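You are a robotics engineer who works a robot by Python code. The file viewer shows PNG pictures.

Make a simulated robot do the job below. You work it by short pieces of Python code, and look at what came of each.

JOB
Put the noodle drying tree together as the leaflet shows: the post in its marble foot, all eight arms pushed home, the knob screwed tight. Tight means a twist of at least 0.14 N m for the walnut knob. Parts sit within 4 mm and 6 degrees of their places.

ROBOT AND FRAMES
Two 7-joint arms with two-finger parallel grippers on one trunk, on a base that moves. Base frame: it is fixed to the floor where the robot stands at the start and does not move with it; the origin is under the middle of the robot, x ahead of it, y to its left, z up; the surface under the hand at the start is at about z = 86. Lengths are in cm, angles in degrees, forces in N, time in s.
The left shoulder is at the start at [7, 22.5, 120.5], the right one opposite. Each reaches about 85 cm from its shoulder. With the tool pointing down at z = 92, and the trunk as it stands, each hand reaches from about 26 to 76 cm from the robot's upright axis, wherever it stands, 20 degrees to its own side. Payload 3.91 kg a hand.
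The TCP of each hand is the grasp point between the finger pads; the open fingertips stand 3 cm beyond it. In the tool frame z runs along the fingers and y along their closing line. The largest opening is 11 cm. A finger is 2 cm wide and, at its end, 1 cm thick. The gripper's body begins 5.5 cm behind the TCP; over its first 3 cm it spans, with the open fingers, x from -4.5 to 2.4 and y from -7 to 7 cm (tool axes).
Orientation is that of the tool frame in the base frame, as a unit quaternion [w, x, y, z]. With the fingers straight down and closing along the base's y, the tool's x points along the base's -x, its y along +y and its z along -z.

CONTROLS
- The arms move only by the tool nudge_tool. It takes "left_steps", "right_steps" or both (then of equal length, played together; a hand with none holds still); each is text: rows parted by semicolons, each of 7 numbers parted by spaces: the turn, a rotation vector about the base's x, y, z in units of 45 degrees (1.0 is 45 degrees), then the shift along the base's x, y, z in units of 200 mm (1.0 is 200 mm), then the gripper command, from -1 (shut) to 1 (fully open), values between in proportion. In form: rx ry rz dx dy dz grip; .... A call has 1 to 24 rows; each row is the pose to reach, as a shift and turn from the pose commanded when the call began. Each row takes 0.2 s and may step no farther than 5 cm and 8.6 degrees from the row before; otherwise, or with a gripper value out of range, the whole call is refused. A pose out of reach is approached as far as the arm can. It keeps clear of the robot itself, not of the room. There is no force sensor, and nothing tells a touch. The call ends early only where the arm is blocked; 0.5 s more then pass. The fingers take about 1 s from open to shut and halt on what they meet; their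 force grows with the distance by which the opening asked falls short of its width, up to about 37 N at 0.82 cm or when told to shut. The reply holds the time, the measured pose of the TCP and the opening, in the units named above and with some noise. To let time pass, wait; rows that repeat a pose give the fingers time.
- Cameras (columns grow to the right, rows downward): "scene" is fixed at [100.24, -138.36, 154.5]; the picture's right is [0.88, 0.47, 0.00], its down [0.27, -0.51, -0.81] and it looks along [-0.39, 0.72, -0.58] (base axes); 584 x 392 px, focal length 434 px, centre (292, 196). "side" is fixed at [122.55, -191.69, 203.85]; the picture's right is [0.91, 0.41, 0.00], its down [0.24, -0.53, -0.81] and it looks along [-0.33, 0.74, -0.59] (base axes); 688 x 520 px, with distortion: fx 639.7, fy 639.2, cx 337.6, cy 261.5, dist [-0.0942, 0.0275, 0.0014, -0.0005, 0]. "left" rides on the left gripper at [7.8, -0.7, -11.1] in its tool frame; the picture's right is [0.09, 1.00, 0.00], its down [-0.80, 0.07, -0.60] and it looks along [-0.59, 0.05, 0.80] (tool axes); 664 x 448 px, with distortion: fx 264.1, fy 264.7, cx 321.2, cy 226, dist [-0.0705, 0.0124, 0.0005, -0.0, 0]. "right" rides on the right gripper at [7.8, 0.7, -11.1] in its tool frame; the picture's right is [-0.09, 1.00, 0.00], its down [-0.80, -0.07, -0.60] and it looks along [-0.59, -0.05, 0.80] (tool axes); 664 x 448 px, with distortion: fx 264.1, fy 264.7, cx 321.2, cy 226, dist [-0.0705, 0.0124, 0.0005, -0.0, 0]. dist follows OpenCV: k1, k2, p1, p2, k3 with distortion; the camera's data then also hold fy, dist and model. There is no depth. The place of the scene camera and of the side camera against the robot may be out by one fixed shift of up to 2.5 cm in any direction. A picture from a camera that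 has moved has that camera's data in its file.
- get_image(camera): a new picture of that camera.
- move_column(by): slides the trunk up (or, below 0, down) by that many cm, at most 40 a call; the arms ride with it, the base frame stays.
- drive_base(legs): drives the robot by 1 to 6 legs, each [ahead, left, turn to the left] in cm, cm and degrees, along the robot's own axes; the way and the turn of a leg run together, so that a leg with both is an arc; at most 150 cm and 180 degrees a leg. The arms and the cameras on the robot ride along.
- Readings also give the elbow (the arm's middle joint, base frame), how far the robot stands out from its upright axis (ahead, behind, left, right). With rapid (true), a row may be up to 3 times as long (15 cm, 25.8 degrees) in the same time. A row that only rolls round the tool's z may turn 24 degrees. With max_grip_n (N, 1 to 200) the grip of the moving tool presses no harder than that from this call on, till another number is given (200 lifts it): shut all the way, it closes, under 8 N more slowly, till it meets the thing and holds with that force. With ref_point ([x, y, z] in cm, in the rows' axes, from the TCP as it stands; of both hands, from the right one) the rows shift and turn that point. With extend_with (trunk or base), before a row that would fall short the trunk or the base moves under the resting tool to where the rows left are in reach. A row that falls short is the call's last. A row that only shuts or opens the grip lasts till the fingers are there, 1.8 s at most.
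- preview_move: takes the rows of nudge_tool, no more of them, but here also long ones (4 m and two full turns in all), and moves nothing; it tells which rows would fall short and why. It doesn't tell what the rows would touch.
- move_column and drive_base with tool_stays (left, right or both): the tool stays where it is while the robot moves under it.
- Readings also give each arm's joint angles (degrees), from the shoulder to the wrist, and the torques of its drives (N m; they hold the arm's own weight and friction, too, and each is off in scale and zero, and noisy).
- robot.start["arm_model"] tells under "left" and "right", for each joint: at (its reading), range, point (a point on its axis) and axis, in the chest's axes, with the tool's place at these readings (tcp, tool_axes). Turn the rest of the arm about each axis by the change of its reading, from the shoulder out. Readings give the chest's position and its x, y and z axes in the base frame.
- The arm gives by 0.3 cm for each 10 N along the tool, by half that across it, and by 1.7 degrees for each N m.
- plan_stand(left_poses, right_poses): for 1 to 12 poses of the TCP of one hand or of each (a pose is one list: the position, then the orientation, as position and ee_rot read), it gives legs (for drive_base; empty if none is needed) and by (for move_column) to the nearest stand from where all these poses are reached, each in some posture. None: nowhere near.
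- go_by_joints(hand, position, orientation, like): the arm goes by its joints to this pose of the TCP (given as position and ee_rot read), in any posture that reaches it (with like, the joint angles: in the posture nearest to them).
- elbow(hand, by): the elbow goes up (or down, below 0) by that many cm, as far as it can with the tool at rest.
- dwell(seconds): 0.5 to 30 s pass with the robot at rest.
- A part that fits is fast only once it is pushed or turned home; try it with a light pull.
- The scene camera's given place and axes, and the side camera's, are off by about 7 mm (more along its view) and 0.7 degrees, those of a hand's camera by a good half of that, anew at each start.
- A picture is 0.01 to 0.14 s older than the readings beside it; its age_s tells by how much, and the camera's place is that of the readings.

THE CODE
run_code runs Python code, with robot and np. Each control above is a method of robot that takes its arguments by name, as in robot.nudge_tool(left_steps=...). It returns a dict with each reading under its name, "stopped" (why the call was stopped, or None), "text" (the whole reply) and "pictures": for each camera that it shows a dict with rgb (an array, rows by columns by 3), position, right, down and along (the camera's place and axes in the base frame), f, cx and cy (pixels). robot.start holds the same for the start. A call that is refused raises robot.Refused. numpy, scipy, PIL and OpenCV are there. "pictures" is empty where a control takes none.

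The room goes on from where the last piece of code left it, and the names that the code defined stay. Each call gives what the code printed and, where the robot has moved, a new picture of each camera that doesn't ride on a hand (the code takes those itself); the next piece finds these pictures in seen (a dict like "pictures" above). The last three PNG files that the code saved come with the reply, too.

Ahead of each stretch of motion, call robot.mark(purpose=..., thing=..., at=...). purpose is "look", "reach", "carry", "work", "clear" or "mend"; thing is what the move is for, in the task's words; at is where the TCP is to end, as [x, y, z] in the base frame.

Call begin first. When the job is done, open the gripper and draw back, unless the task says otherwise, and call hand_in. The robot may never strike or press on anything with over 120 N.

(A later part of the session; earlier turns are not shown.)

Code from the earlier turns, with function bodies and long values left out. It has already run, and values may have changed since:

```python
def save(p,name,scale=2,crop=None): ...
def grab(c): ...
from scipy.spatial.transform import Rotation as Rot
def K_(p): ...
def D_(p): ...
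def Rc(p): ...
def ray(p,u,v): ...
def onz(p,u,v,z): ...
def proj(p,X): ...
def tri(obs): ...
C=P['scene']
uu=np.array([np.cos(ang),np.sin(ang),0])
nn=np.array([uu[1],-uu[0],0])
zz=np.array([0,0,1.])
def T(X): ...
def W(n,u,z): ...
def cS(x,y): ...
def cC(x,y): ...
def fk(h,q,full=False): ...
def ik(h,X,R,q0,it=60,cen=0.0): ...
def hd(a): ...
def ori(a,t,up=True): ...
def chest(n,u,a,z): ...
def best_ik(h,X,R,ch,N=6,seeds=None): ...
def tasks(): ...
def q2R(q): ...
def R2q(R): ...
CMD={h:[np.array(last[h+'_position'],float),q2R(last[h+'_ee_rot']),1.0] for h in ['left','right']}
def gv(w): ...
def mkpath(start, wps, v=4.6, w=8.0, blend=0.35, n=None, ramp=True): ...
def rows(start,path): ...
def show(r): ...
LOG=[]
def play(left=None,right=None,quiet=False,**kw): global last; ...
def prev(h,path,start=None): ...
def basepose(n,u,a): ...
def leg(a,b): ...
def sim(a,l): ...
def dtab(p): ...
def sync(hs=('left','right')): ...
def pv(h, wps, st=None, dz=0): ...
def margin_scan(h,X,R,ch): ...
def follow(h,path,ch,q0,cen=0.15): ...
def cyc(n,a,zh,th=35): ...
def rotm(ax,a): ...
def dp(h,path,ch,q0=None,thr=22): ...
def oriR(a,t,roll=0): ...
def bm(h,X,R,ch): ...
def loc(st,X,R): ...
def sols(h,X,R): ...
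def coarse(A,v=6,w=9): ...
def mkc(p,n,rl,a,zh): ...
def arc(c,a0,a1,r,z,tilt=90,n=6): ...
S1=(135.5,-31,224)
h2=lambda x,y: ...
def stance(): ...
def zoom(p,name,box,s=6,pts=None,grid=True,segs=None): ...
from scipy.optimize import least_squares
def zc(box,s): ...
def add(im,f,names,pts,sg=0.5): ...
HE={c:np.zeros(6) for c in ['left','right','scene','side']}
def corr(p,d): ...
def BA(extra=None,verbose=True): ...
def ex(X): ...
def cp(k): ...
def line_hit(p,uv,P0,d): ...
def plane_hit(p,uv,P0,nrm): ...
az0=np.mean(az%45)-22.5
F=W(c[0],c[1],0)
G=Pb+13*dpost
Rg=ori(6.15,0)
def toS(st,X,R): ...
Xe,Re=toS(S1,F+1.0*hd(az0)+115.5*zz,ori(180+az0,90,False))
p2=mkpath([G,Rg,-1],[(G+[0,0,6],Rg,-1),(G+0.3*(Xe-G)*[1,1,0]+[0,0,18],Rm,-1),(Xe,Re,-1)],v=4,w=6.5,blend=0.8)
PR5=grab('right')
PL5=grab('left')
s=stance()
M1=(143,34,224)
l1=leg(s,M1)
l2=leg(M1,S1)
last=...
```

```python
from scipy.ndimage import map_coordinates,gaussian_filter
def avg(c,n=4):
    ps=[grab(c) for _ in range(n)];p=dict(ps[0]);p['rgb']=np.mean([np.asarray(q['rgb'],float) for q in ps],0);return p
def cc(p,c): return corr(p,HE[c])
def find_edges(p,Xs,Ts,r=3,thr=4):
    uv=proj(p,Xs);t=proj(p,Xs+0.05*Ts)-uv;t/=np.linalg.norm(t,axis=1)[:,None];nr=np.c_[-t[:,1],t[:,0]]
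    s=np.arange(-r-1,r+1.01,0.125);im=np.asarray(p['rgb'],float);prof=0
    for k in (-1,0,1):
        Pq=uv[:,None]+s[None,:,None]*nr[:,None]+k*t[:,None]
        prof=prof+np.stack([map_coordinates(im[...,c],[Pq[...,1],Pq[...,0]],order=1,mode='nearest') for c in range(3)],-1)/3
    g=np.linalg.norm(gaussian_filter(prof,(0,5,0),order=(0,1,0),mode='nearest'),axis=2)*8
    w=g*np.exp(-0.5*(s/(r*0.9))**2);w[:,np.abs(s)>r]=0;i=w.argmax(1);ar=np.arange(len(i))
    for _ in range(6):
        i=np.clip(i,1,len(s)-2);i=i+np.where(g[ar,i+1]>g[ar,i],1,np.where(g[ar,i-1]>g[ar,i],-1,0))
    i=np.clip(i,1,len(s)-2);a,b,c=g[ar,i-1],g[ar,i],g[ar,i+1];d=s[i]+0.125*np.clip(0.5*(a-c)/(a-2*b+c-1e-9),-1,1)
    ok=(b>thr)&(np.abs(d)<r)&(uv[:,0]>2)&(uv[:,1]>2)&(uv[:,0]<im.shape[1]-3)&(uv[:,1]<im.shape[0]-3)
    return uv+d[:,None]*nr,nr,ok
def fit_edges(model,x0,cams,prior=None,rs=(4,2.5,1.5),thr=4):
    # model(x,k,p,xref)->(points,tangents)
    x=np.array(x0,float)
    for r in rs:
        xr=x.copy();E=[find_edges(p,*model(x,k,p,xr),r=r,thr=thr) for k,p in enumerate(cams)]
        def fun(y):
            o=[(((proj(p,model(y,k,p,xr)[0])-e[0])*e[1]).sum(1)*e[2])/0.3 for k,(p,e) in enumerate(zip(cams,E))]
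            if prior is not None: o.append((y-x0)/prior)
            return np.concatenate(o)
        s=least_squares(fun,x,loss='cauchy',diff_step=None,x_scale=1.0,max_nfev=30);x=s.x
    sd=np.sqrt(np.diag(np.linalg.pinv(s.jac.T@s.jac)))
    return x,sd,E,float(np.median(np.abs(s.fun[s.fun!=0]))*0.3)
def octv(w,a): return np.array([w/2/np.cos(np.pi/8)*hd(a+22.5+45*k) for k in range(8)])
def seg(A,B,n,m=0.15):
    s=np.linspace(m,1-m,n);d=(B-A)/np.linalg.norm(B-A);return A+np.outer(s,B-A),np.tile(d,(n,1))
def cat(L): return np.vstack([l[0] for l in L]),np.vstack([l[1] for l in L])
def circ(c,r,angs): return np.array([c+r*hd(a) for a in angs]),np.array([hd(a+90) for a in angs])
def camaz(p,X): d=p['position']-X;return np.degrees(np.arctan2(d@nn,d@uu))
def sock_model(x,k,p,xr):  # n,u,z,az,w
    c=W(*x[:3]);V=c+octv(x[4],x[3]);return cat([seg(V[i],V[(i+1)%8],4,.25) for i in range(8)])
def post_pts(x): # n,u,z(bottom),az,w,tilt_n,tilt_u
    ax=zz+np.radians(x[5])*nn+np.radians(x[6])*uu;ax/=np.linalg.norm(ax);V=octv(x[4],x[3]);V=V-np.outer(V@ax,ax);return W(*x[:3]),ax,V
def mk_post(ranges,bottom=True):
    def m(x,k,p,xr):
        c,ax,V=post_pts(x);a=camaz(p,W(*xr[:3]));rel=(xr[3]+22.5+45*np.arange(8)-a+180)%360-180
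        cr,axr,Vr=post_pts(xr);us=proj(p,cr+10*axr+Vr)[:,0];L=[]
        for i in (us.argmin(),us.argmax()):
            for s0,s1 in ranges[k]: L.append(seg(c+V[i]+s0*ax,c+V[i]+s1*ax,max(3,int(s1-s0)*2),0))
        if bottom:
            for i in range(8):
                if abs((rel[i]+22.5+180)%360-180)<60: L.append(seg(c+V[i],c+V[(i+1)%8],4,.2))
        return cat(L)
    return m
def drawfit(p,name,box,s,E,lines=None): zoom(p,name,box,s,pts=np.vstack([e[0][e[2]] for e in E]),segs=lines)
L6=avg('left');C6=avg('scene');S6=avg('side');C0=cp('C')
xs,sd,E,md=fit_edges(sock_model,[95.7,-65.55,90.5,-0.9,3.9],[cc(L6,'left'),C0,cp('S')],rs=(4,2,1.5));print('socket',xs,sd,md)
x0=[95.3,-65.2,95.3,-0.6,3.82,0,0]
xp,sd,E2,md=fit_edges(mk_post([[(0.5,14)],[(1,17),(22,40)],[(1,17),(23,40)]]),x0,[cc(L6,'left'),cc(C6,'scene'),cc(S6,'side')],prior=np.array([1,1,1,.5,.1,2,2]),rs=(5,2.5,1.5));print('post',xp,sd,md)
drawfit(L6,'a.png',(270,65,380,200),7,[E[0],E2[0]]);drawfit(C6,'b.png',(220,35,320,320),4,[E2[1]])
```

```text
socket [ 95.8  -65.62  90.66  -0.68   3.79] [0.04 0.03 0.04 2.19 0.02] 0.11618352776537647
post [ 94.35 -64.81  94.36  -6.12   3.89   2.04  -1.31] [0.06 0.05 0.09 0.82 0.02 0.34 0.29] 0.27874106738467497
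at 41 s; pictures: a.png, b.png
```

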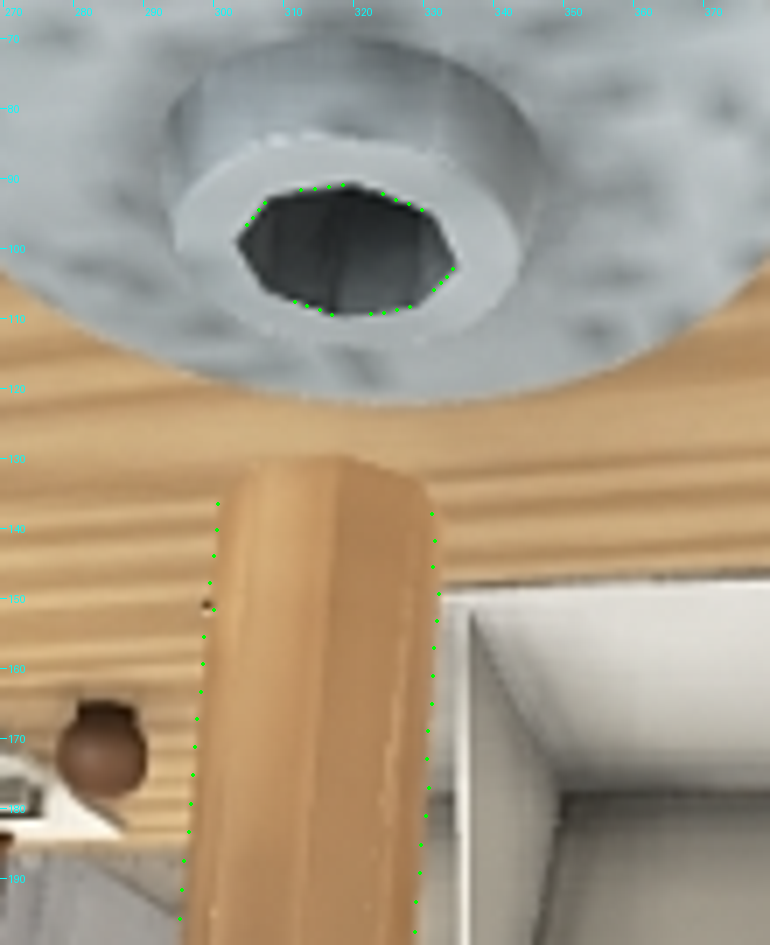

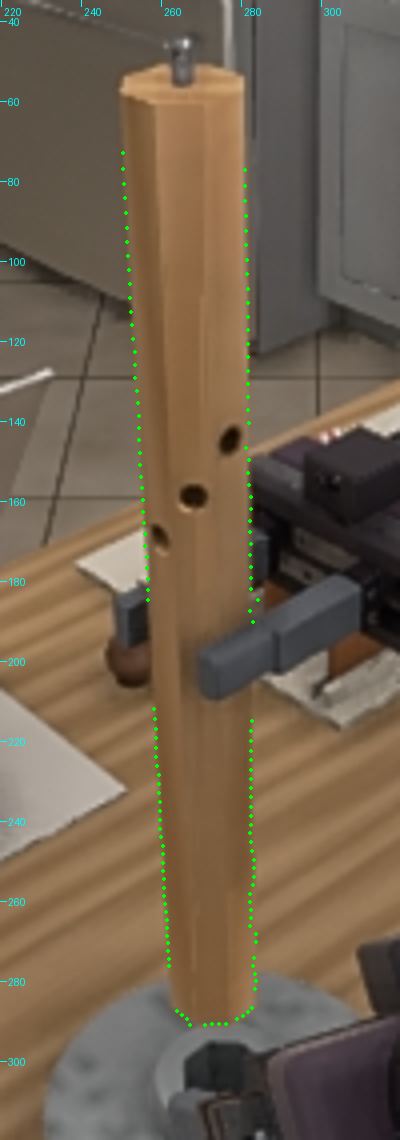

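```python
def okp(h,path,start=None):
    st=start or CMD[h];p=path if len(path)<=24 else [path[int(round(i))] for i in np.linspace(0,len(path)-1,24)]
    r=robot.preview_move(**{h+'_steps':rows(st,p)})
    if 'every row is in reach' not in r['text']: print(h,r['text']);return False
    return True
F=W(95.8,-65.62,0);az0=-0.8
Xt=F+1.0*hd(az0)+112.3*zz
pl=mkpath(CMD['left'],[(F+14*hd(68)+98.5*zz,ori(248,48,False),1)]);pr=mkpath(CMD['right'],[(Xt,ori(180+az0,90,False),-1)],n=len(pl))
if okp('left',pl) and okp('right',pr):
    robot.mark(purpose='carry',thing='post',at=Xt.tolist())
    play(left=pl,right=pr)
    L7=avg('left');C7=avg('scene');S7=avg('side');zoom(L7,'a.png',(250,90,400,280),6);zoom(C7,'b.png',(240,260,320,340),10)
```

```text
t 43.8 stopped None
  left T [108.69 -60.29  98.46] err [-0.09  0.08 -0.04] rot err [-0.1   0.02  0.01] open 11.0 q [41, 45, -88, 131, 7, -68, 64] elbow [151. -77. 114.]
  right T [ 95.84 -64.58 112.27] err [ 0.05  0.04 -0.03] rot err [-0.07  0.05 -0.18] open 3.81 q [80, 58, -120, 121, 37, -11, 66] elbow [ 85. -16. 126.]
at 44 s; pictures: scene, side, a.png, b.png
```

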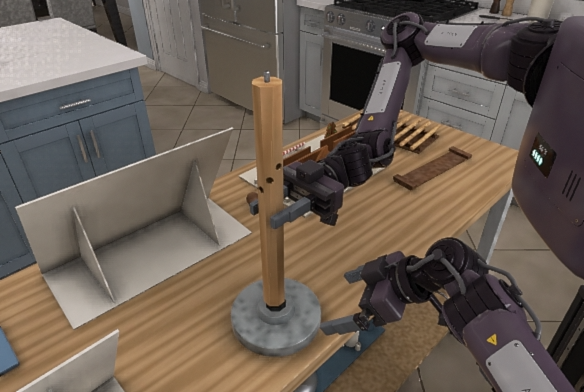

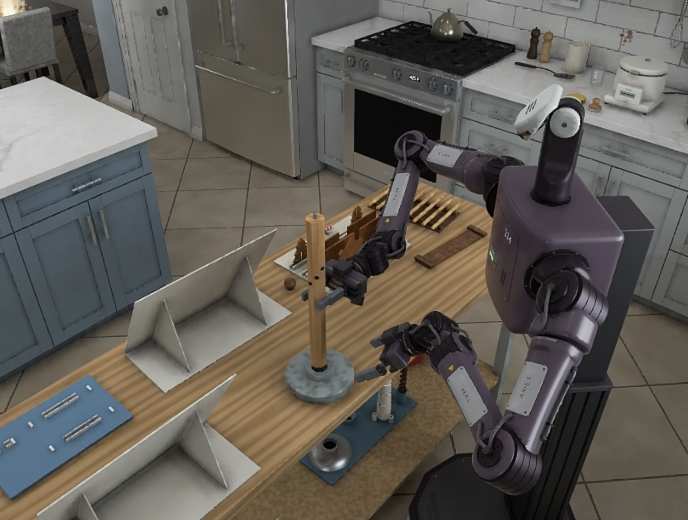

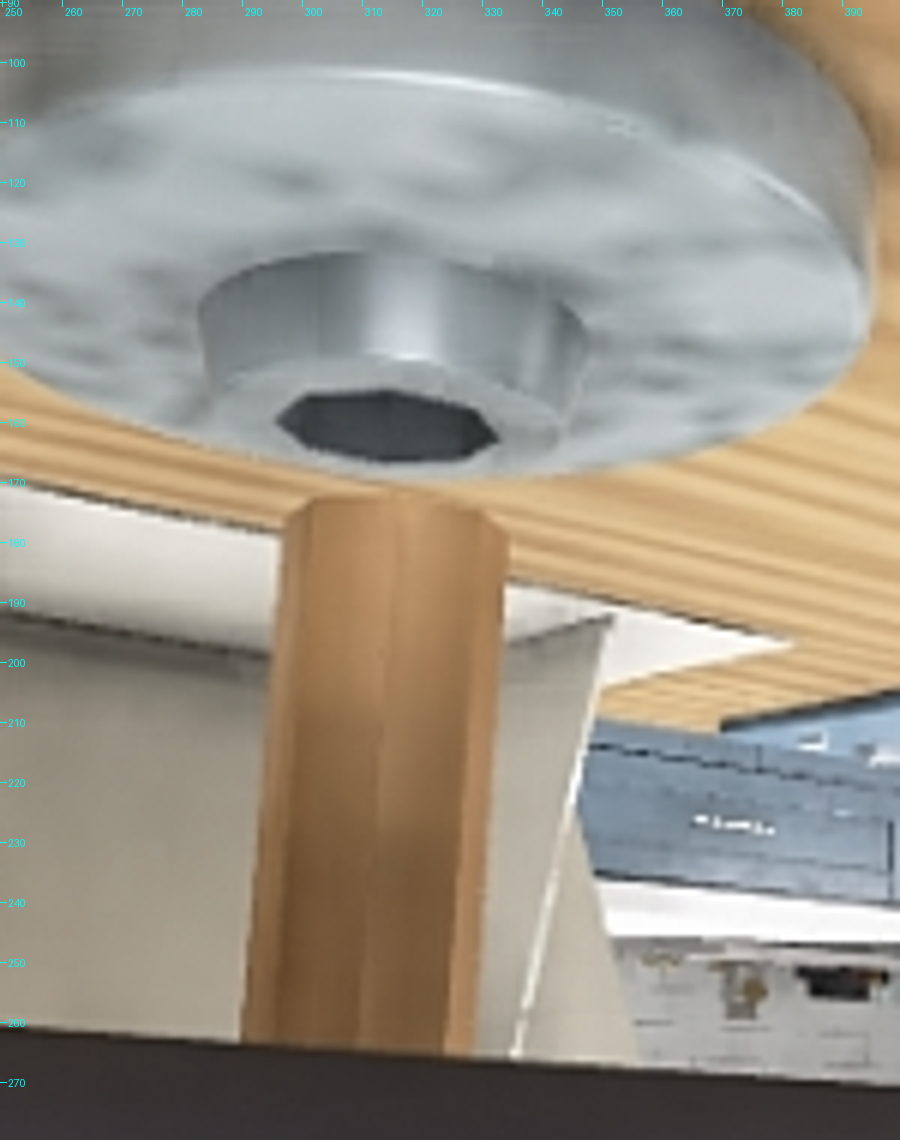

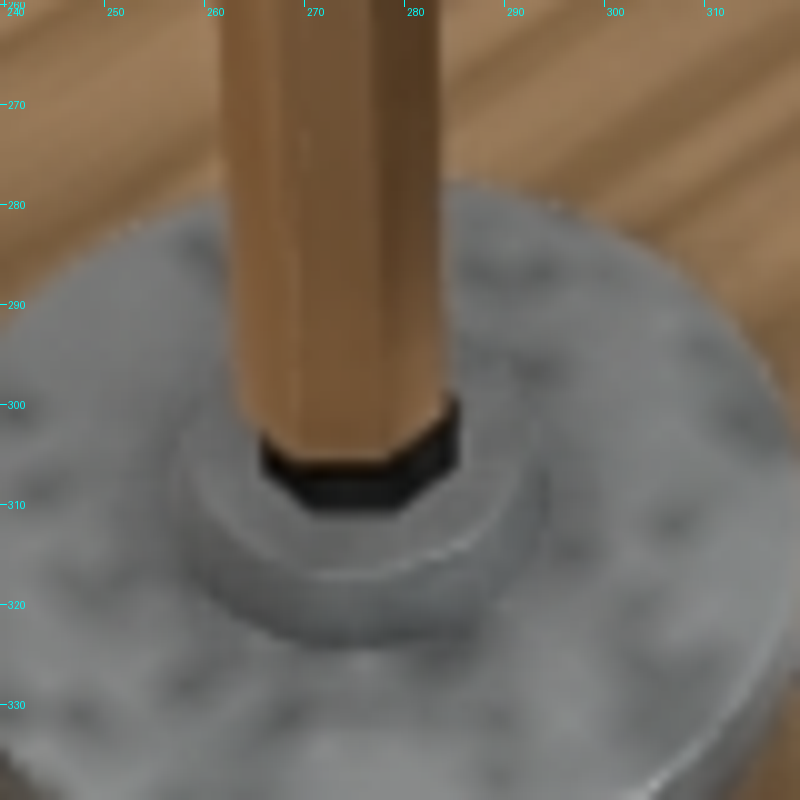

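```python
xs0=np.array([95.8,-65.62,90.66,-0.8,3.8])
def shift_to(p,Xs_true,Xs_seen):
    q=dict(p);q['position']=np.array(p['position'])+(Xs_true-Xs_seen);return q
def lock(p,q=None):
    # shift camera so that the socket is seen where it is
    x,sd,E,md=fit_edges(sock_model,xs0,[p],prior=np.array([.5,.5,.5,5,.3]),rs=(4,2,1.5));print('  socket seen',x,md);return W(*xs0[:3])-W(*x[:3]),E
def sh(p,d): q=dict(p);q['position']=np.array(p['position'])+d;return q
pL=cc(L7,'left');dL,E=lock(pL);pL=sh(pL,dL);dC,_=lock(cp('C'));pC=sh(cc(C7,'scene'),dC);dS,_=lock(cp('S'));pS=sh(cc(S7,'side'),dS)
x0=[95.7,-65.8,92.2,-0.8,3.85,0,0]
xp,sd,E2,md=fit_edges(mk_post([[(0.5,8)],[(1,17),(22,40)],[(1,17),(23,40)]]),x0,[pL,pC,pS],prior=np.array([1,1,1,.1,.1,2,2]),rs=(4,2.5,1.5));print('post',xp,sd,md)
print('offset',xp[:3]-xs0[:3])
drawfit(L7,'a.png',(280,140,350,260),9,[E[0],E2[0]]);drawfit(C7,'b.png',(220,55,320,330),4,[E2[1]])
```

```text
socket seen [ 95.75 -65.22  90.58  -0.23   3.85] 0.0345481306744527
  socket seen [ 95.77 -65.65  90.66  -0.03   3.76] 0.04255843912013768
  socket seen [ 95.82 -65.62  90.65  -0.81   3.82] 0.022234235592264857
post [ 95.77 -65.9   92.35  -0.84   3.78   0.9   -0.24] [0.02 0.01 0.03 0.12 0.01 0.2  0.18] 0.158154413584383
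offset [-0.03 -0.28  1.69]
at 44 s; pictures: a.png, b.png
```

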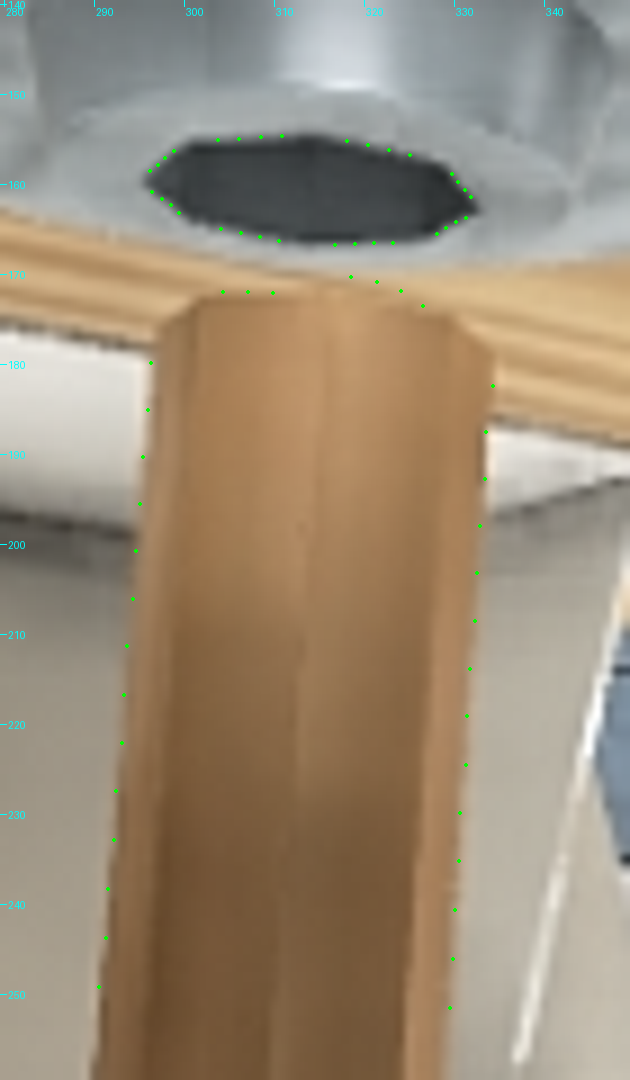

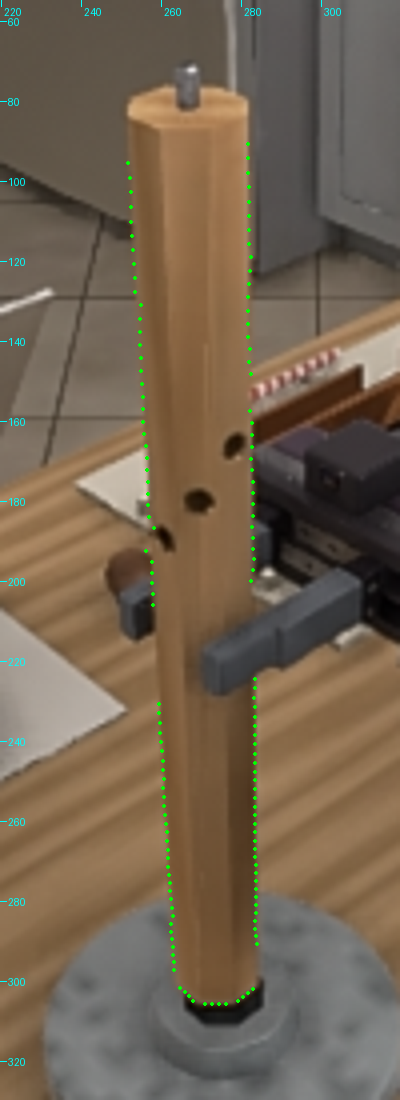

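```python
def rel(h,d,n=2,g=None,R=None):
    X,R0_,g0=CMD[h];R=R0_ if R is None else R;rv=Rot.from_matrix(R@R0_.T).as_rotvec()
    return [(X+np.asarray(d)*(i+1)/n,Rot.from_rotvec(rv*(i+1)/n).as_matrix()@R0_,g0 if g is None else g) for i in range(n)]
play(right=rel('right',W(0.03,0.28,-1.35),3))
def meas_post(z0,show_=True):
    global L7,C7,S7
    L7=avg('left');C7=avg('scene');S7=avg('side')
    pL2=dict(pL);pL2['rgb']=L7['rgb'];pC2=dict(pC);pC2['rgb']=C7['rgb'];pS2=dict(pS);pS2['rgb']=S7['rgb']
    xp,sd,E2,md=fit_edges(mk_post([[(0.5,8)],[(1,17)],[(1,17)]]),[95.8,-65.62,z0,-0.8,3.8,0.4,-.2],[pL2,pC2,pS2],prior=np.array([1,1,1,.1,.1,2,2]),rs=(2.5,1.5));print('post',xp,'offset',xp[:3]-xs0[:3],md)
    if show_: zoom(L7,'a.png',(275,130,355,210),12);zoom(C7,'b.png',(250,280,300,330),16)
    return xp
xp=meas_post(91.0)
```

```text
t 45.2 stopped None
  left T [108.68 -60.28  98.48] err [-0.1   0.1  -0.02] rot err [-0.1   0.02  0.01] open 11.0 q [41, 45, -88, 131, 7, -68, 64] elbow [151. -77. 114.]
  right T [ 95.79 -64.44 110.98] err [-0.03 -0.1   0.03] rot err [-0.07  0.05 -0.18] open 3.81 q [78, 58, -121, 119, 39, -10, 65] elbow [ 85. -15. 126.]
post [ 95.8  -65.74  91.1   -0.84   3.77   0.49   0.25] offset [-0.   -0.12  0.44] 0.14037235245194346
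at 45 s; pictures: scene, side, a.png, b.png
```

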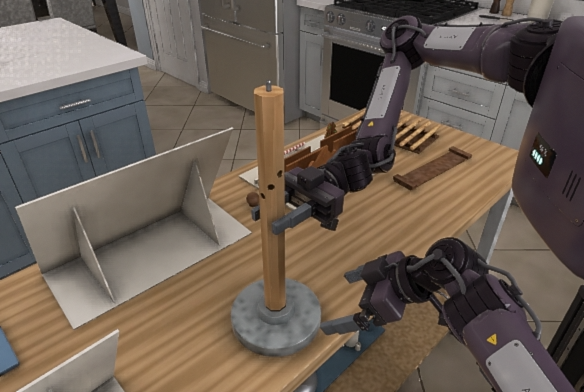

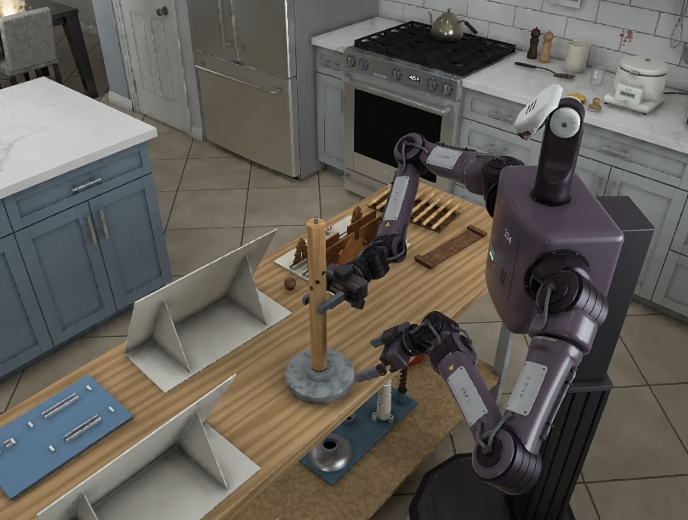

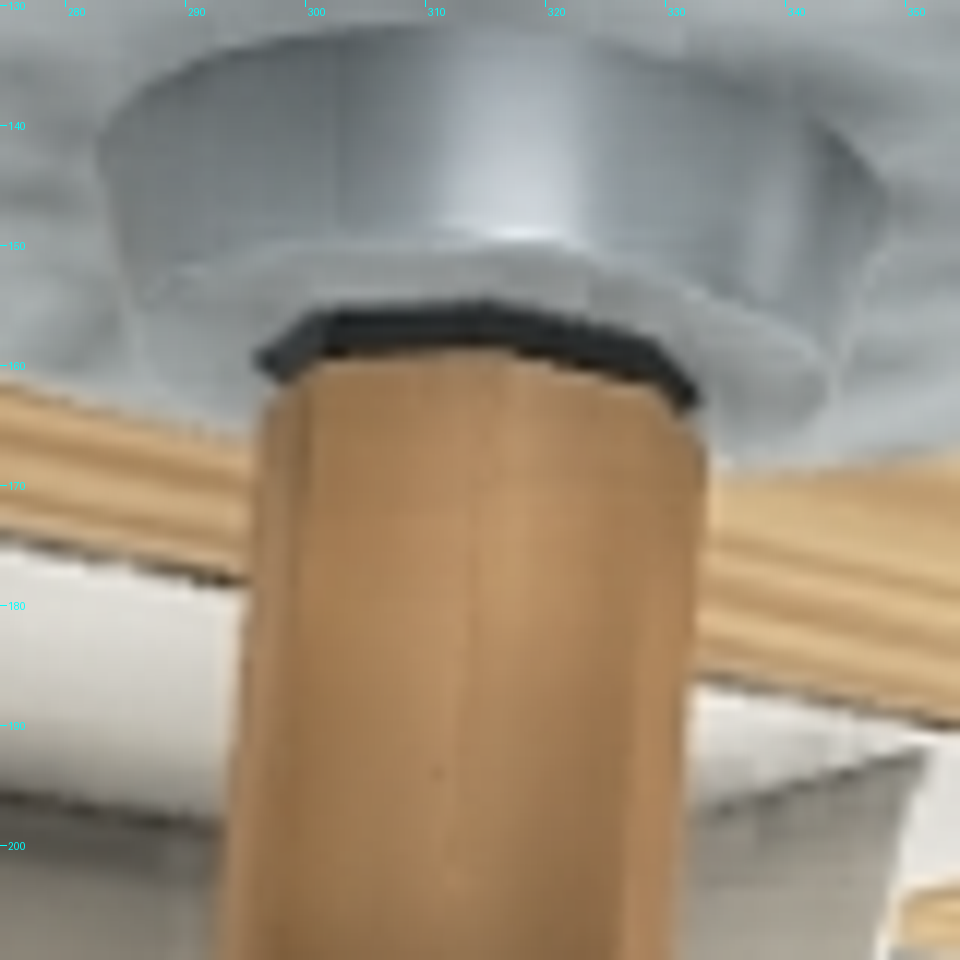

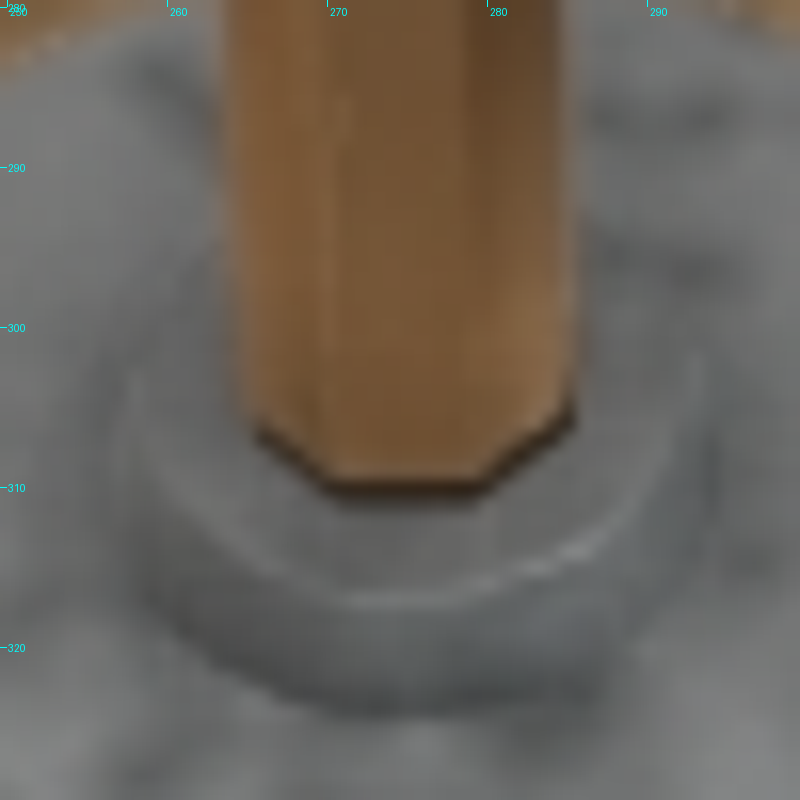

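```python
X,R,g=CMD['right']
robot.mark(purpose='work',thing='post',at=(X+W(0,0.1,-3.9)).tolist())
play(right=[(X+W(0,0.12,-0.1),R,g),(X+W(0,0.11,-0.4),R,g),(X+W(0,0.11,-0.75),R,g),(X+W(0,0.11,-1.1),R,g)])
print(LOG[-2]['right_joint torques'],last['right_joint torques'])
Cprev=C7;L7=avg('left');C7=avg('scene');zoom(L7,'a.png',(275,130,355,210),12);zoom(C7,'b.png',(225,60,320,330),4)
def blob(p,u,v,r=5):
    im=np.asarray(p['rgb'],float).sum(2);u0,v0=int(round(u)),int(round(v))
    for _ in range(3):
        w=im[v0-r:v0+r+1,u0-r:u0+r+1];lo=w.min();hi=np.percentile(w,75);m=np.clip((hi-(hi-lo)*0.25-w)/((hi-lo)*0.5),0,1)
        yy,xx=np.mgrid[-r:r+1,-r:r+1];u=u0+(m*xx).sum()/m.sum();v=v0+(m*yy).sum()/m.sum();u0,v0=int(round(u)),int(round(v))
    return u,v
print(blob(Cprev,270,186),blob(C7,270,191))
```

```text
t 46.3 stopped None
  left T [108.69 -60.28  98.47] err [-0.1   0.1  -0.03] rot err [-0.1   0.02  0.01] open 11.0 q [41, 45, -88, 131, 7, -68, 64] elbow [151. -77. 114.]
  right T [ 95.84 -64.3  109.91] err [ 0.03 -0.07  0.06] rot err [-0.13  0.09 -0.23] open 3.81 q [77, 57, -121, 118, 40, -9, 64] elbow [ 86. -16. 125.]
[14.55, 0.4, 9.39, 3.44, 2.49, 0.62, 0.08] [14.72, 0.69, 9.35, 3.92, 2.47, 0.67, 0.09]
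(np.float64(270.50198154939073), np.float64(186.6229958395685)) (np.float64(271.496803938136), np.float64(192.17859373277983))
at 46 s; pictures: scene, side, a.png, b.png
```

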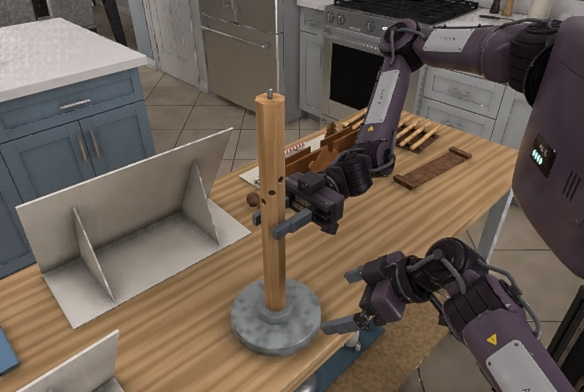

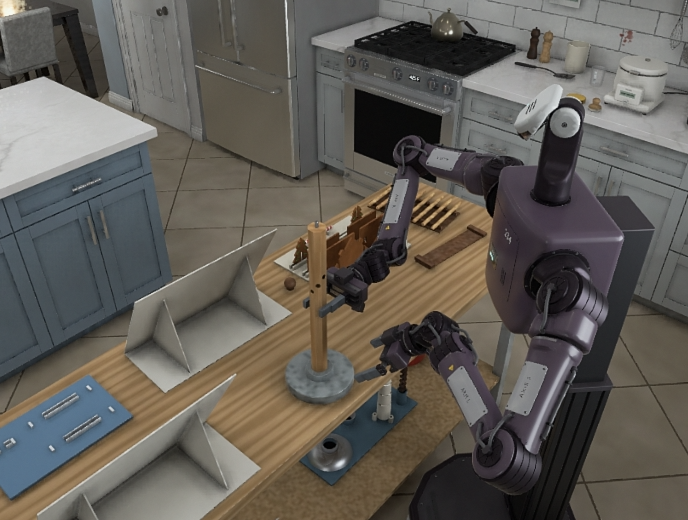

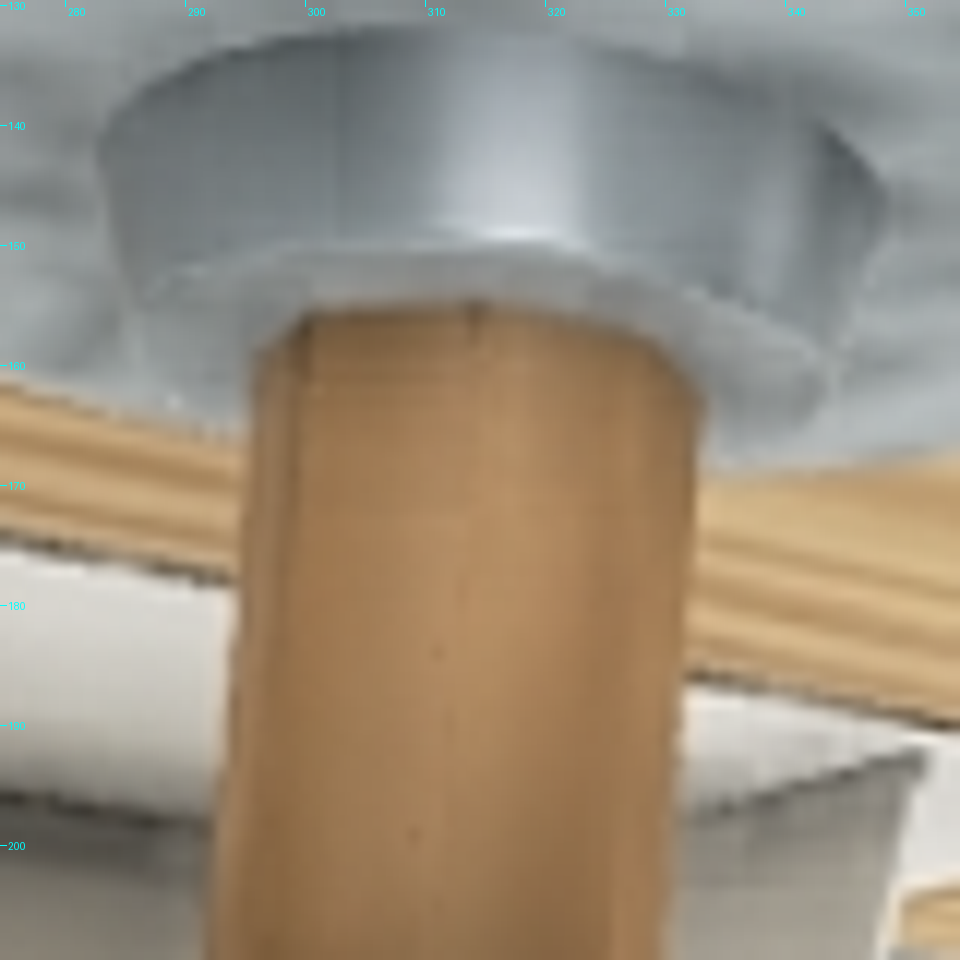

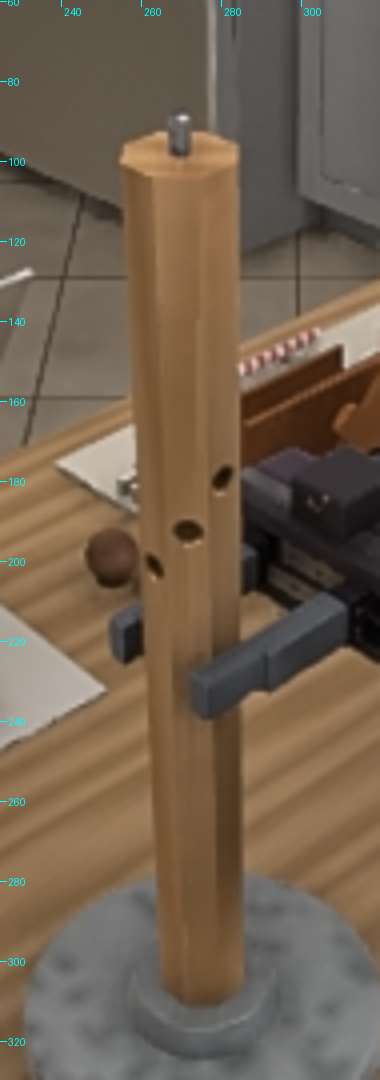

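```python
def force(h,r,r0):
    q=np.array(r[h+'_joint angles']);x,R,pts,axs=fk(h,q,True);Rch=np.array(r['chest axes']).T
    J=np.vstack([np.cross(axs,(x-pts)/100).T,axs.T]);dt=np.array(r[h+'_joint torques'])-r0[h+'_joint torques']
    Wt=np.diag(1/np.array([.5,.5,.3,.3,.1,.1,.05]));A=Wt@J.T;w=np.linalg.solve(A.T@A+np.diag([1e-3]*3+[.5]*3),A.T@Wt@dt)
    return T(Rch@w[:3]).round(1),T(Rch@w[3:]).round(2)
def holez(p,uv,az):
    return plane_hit(p,uv,F+1.9*hd(az),hd(az))[2]
base0=last;hv=blob(C7,271.5,192.2);print('hole z',holez(pC,hv,135+az0))
def step(dz,n):
    global hv
    z0=holez(pC,hv,135+az0);play(right=rel('right',[0,0,dz],n),quiet=True);c=avg('scene',2)
    hv=blob(c,*proj(pC,F+1.9*hd(135+az0)+(z0+dz*0.8)*zz)[0]+[hv[0]-proj(pC,F+1.9*hd(135+az0)+z0*zz)[0][0],0])
    print('cmd z %.2f tcp %.2f hole %.2f'%(CMD['right'][0][2],last['right_position'][2],holez(pC,hv,135+az0)),force('right',last,base0),last['stopped']);return c
c=step(-2.4,5)
```

```text
hole z 117.35268406226254
cmd z 107.45 tcp 107.62 hole 114.90 (array([ 1.2, -0.8, -3.2]), array([-0.94, -0.15, -0.12])) None
at 48 s; pictures: scene, side
```

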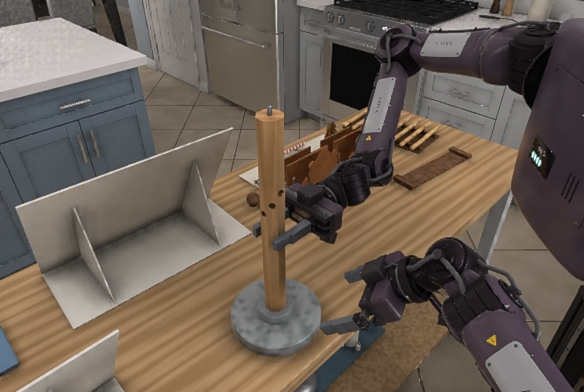

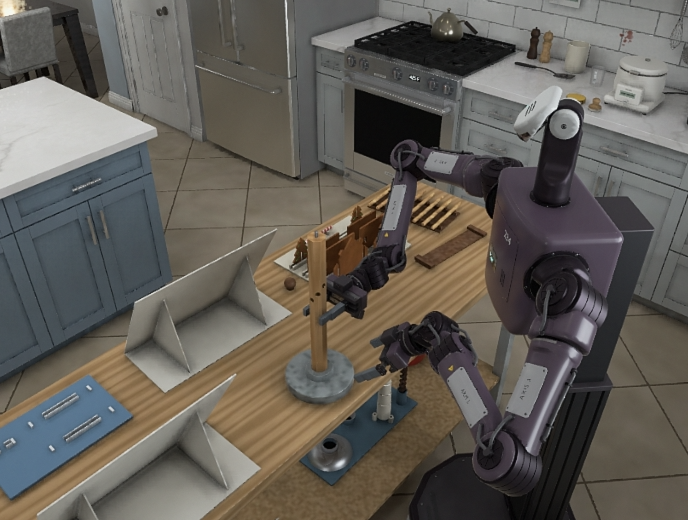

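```python
c=step(-1.0,3);show(last)
```

```text
cmd z 106.45 tcp 106.94 hole 114.45 (array([ 1.3,  2.2, -7.8]), array([ 0.28, -0.17,  0.12])) None
t 48.6 stopped None
  left T [108.77 -60.18  98.53] err [-0.01  0.2   0.03] rot err [-0.1   0.02  0.01] open 11.0 q [40, 45, -87, 132, 6, -68, 65] elbow [151. -76. 113.]
  right T [ 95.95 -64.3  106.94] err [ 0.13 -0.07  0.49] rot err [-0.15  0.21 -0.11] open 3.81 q [75, 54, -123, 114, 44, -7, 64] elbow [ 85. -17. 124.]
at 49 s; pictures: scene, side
```

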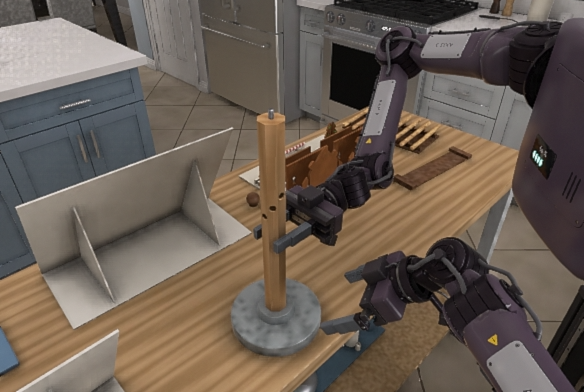

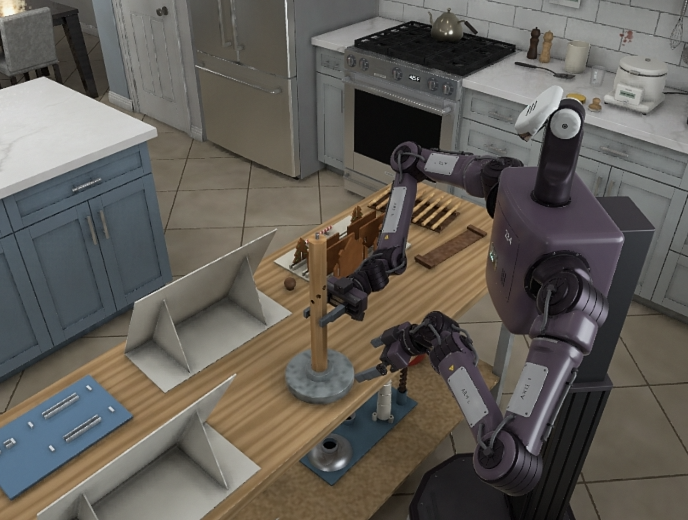

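```python
print(base0['right_joint torques'],last['right_joint torques'],last['chest position'],base0['chest position'])
c=step(-0.5,2);show(last);print(last['right_joint torques'],last['chest position'])
```

```text
[14.72, 0.69, 9.35, 3.92, 2.47, 0.67, 0.09] [10.37, 0.88, 4.97, 3.32, 0.2, 0.25, 0.27] [119.43, -71.15, 130.18] [119.38, -71.2, 130.39]
cmd z 105.95 tcp 106.92 hole 114.42 (array([  1.8,  -2.1, -21.1]), array([-1.06, -0.1 , -0.02])) None
t 49.2 stopped None
  left T [108.8  -60.13  98.54] err [0.02 0.24 0.04] rot err [-0.1   0.02  0.01] open 11.0 q [40, 45, -87, 131, 6, -68, 65] elbow [151. -76. 113.]
  right T [ 95.93 -64.35 106.92] err [ 0.11 -0.12  0.97] rot err [-0.6   0.13  0.11] open 3.81 q [74, 54, -123, 114, 44, -7, 64] elbow [ 86. -17. 124.]
[5.45, 0.26, 1.19, 1.18, -1.81, -0.3, 0.17] [119.55, -71.15, 130.08]
at 49 s; pictures: scene, side
```

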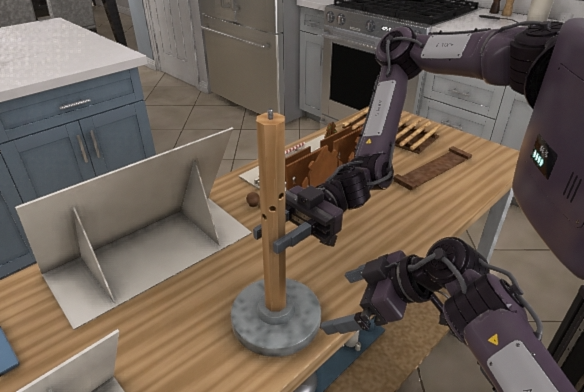

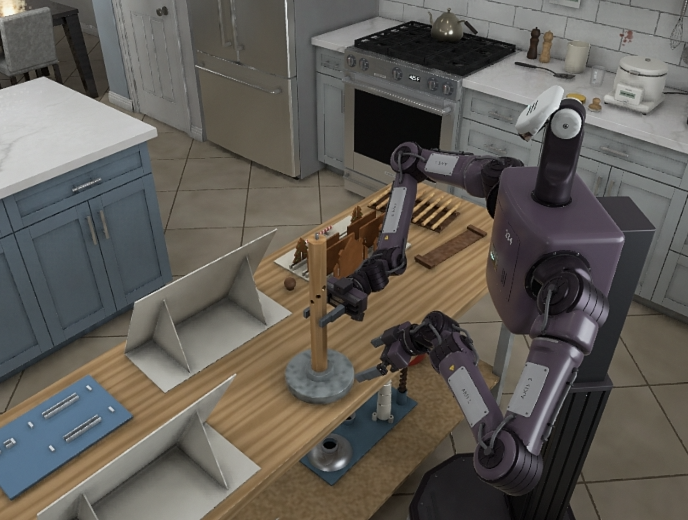

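```python
p0=sh(cp('C'),dC);im=np.asarray(C['rgb'],float).mean(2)
for v in range(292,313): print(v,im[v,273:279].mean().round(1),round(plane_hit(p0,(276,v),F+1.9*hd(315+az0),hd(315+az0))[2],2))
pp=dict(C);pp['rgb']=np.clip(np.asarray(C['rgb'],float)*4,0,255);zoom(pp,'a.png',(260,290,292,316),25)
```

```text
292 146.6 91.51
293 148.6 91.23
294 150.6 90.95
295 104.3 90.67
296 54.7 90.39
297 50.6 90.1
298 48.7 89.82
299 43.7 89.54
300 38.6 89.25
301 34.9 88.96
302 33.6 88.67
303 32.7 88.39
304 34.5 88.09
305 34.8 87.8
306 28.2 87.51
307 27.1 87.22
308 37.3 86.92
309 35.6 86.62
310 43.2 86.33
311 102.2 86.03
312 147.7 85.73
at 49 s; pictures: a.png
```

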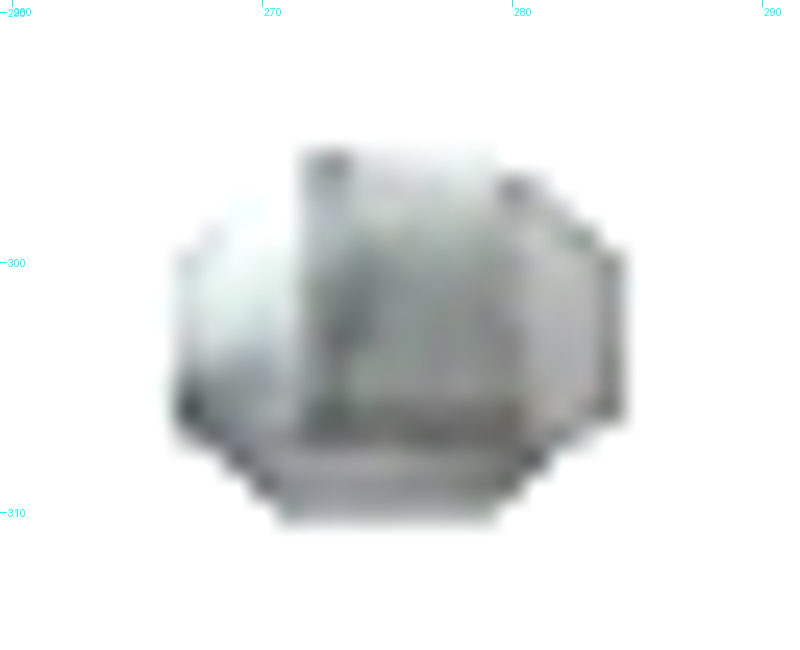

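```python
robot.mark(purpose='work',thing='post',at=(CMD['right'][0]+[0,0,1.45]).tolist())
z0=holez(pC,hv,135+az0);play(right=rel('right',[0,0,1.45],3),quiet=True);c=avg('scene',2);hv=blob(c,*hv)
print('cmd z %.2f tcp %.2f hole %.2f'%(CMD['right'][0][2],last['right_position'][2],holez(pC,hv,135+az0)),force('right',last,base0),last['right_joint torques'])
```

```text
cmd z 107.40 tcp 107.46 hole 114.77 (array([1.5, 3.3, 0.7]), array([ 0.05, -0.18, -0.08])) [13.89, 0.82, 8.89, 4.89, 2.46, 0.9, 0.27]
at 50 s; pictures: scene, side
```

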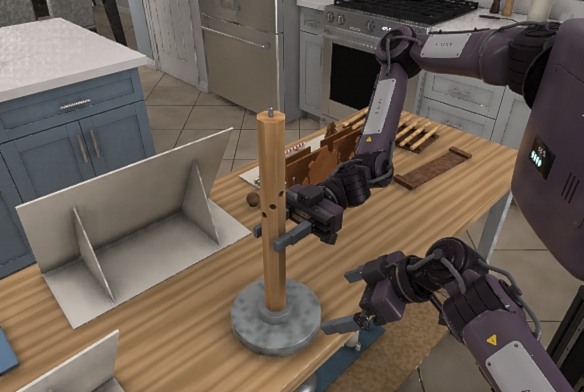

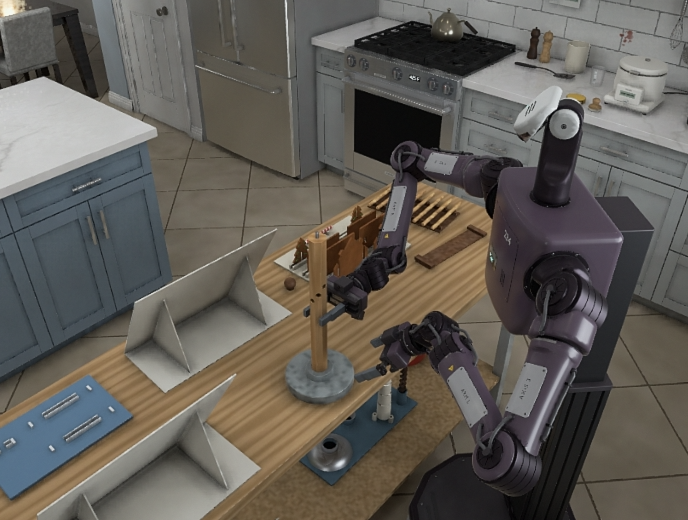

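```python
La=avg('left');print('foot change',np.abs(La['rgb'][100:150,250:380]-L7['rgb'][100:150,250:380]).mean())
robot.mark(purpose='work',thing='post',at=(CMD['right'][0]+[0,0,-0.5]).tolist())
X,R,g=CMD['right']
play(right=[(X+[0,0,-d],R,g) for d in (0.6,1.2,1.7,2.1,2.4)],quiet=True);c=avg('scene',2);hv=blob(c,*hv)
print('cmd z %.2f tcp %.2f hole %.2f'%(CMD['right'][0][2],last['right_position'][2],holez(pC,hv,135+az0)),force('right',last,base0),last['right_joint torques'],last['stopped']);show(last)
Lb=avg('left');zoom(La,'a.png',(240,80,400,260),5);zoom(Lb,'b.png',(240,80,400,260),5)
```

```text
foot change 8.081115384615385
cmd z 105.00 tcp 106.94 hole 114.39 (array([  1.5,  -3.4, -34.1]), array([-0.88,  0.  ,  0.01])) [-0.46, 0.96, -4.44, -1.38, -5.08, -1.49, 0.07] None
t 51.4 stopped None
  left T [108.84 -60.2   98.53] err [0.06 0.17 0.03] rot err [-0.1   0.18 -0.14] open 11.0 q [41, 45, -87, 131, 7, -68, 65] elbow [151. -76. 113.]
  right T [ 95.81 -64.3  106.94] err [-0.01 -0.07  1.94] rot err [-1.93  0.09  0.07] open 3.8 q [73, 53, -122, 112, 46, -6, 64] elbow [ 86. -18. 124.]
at 51 s; pictures: scene, side, a.png, b.png
```

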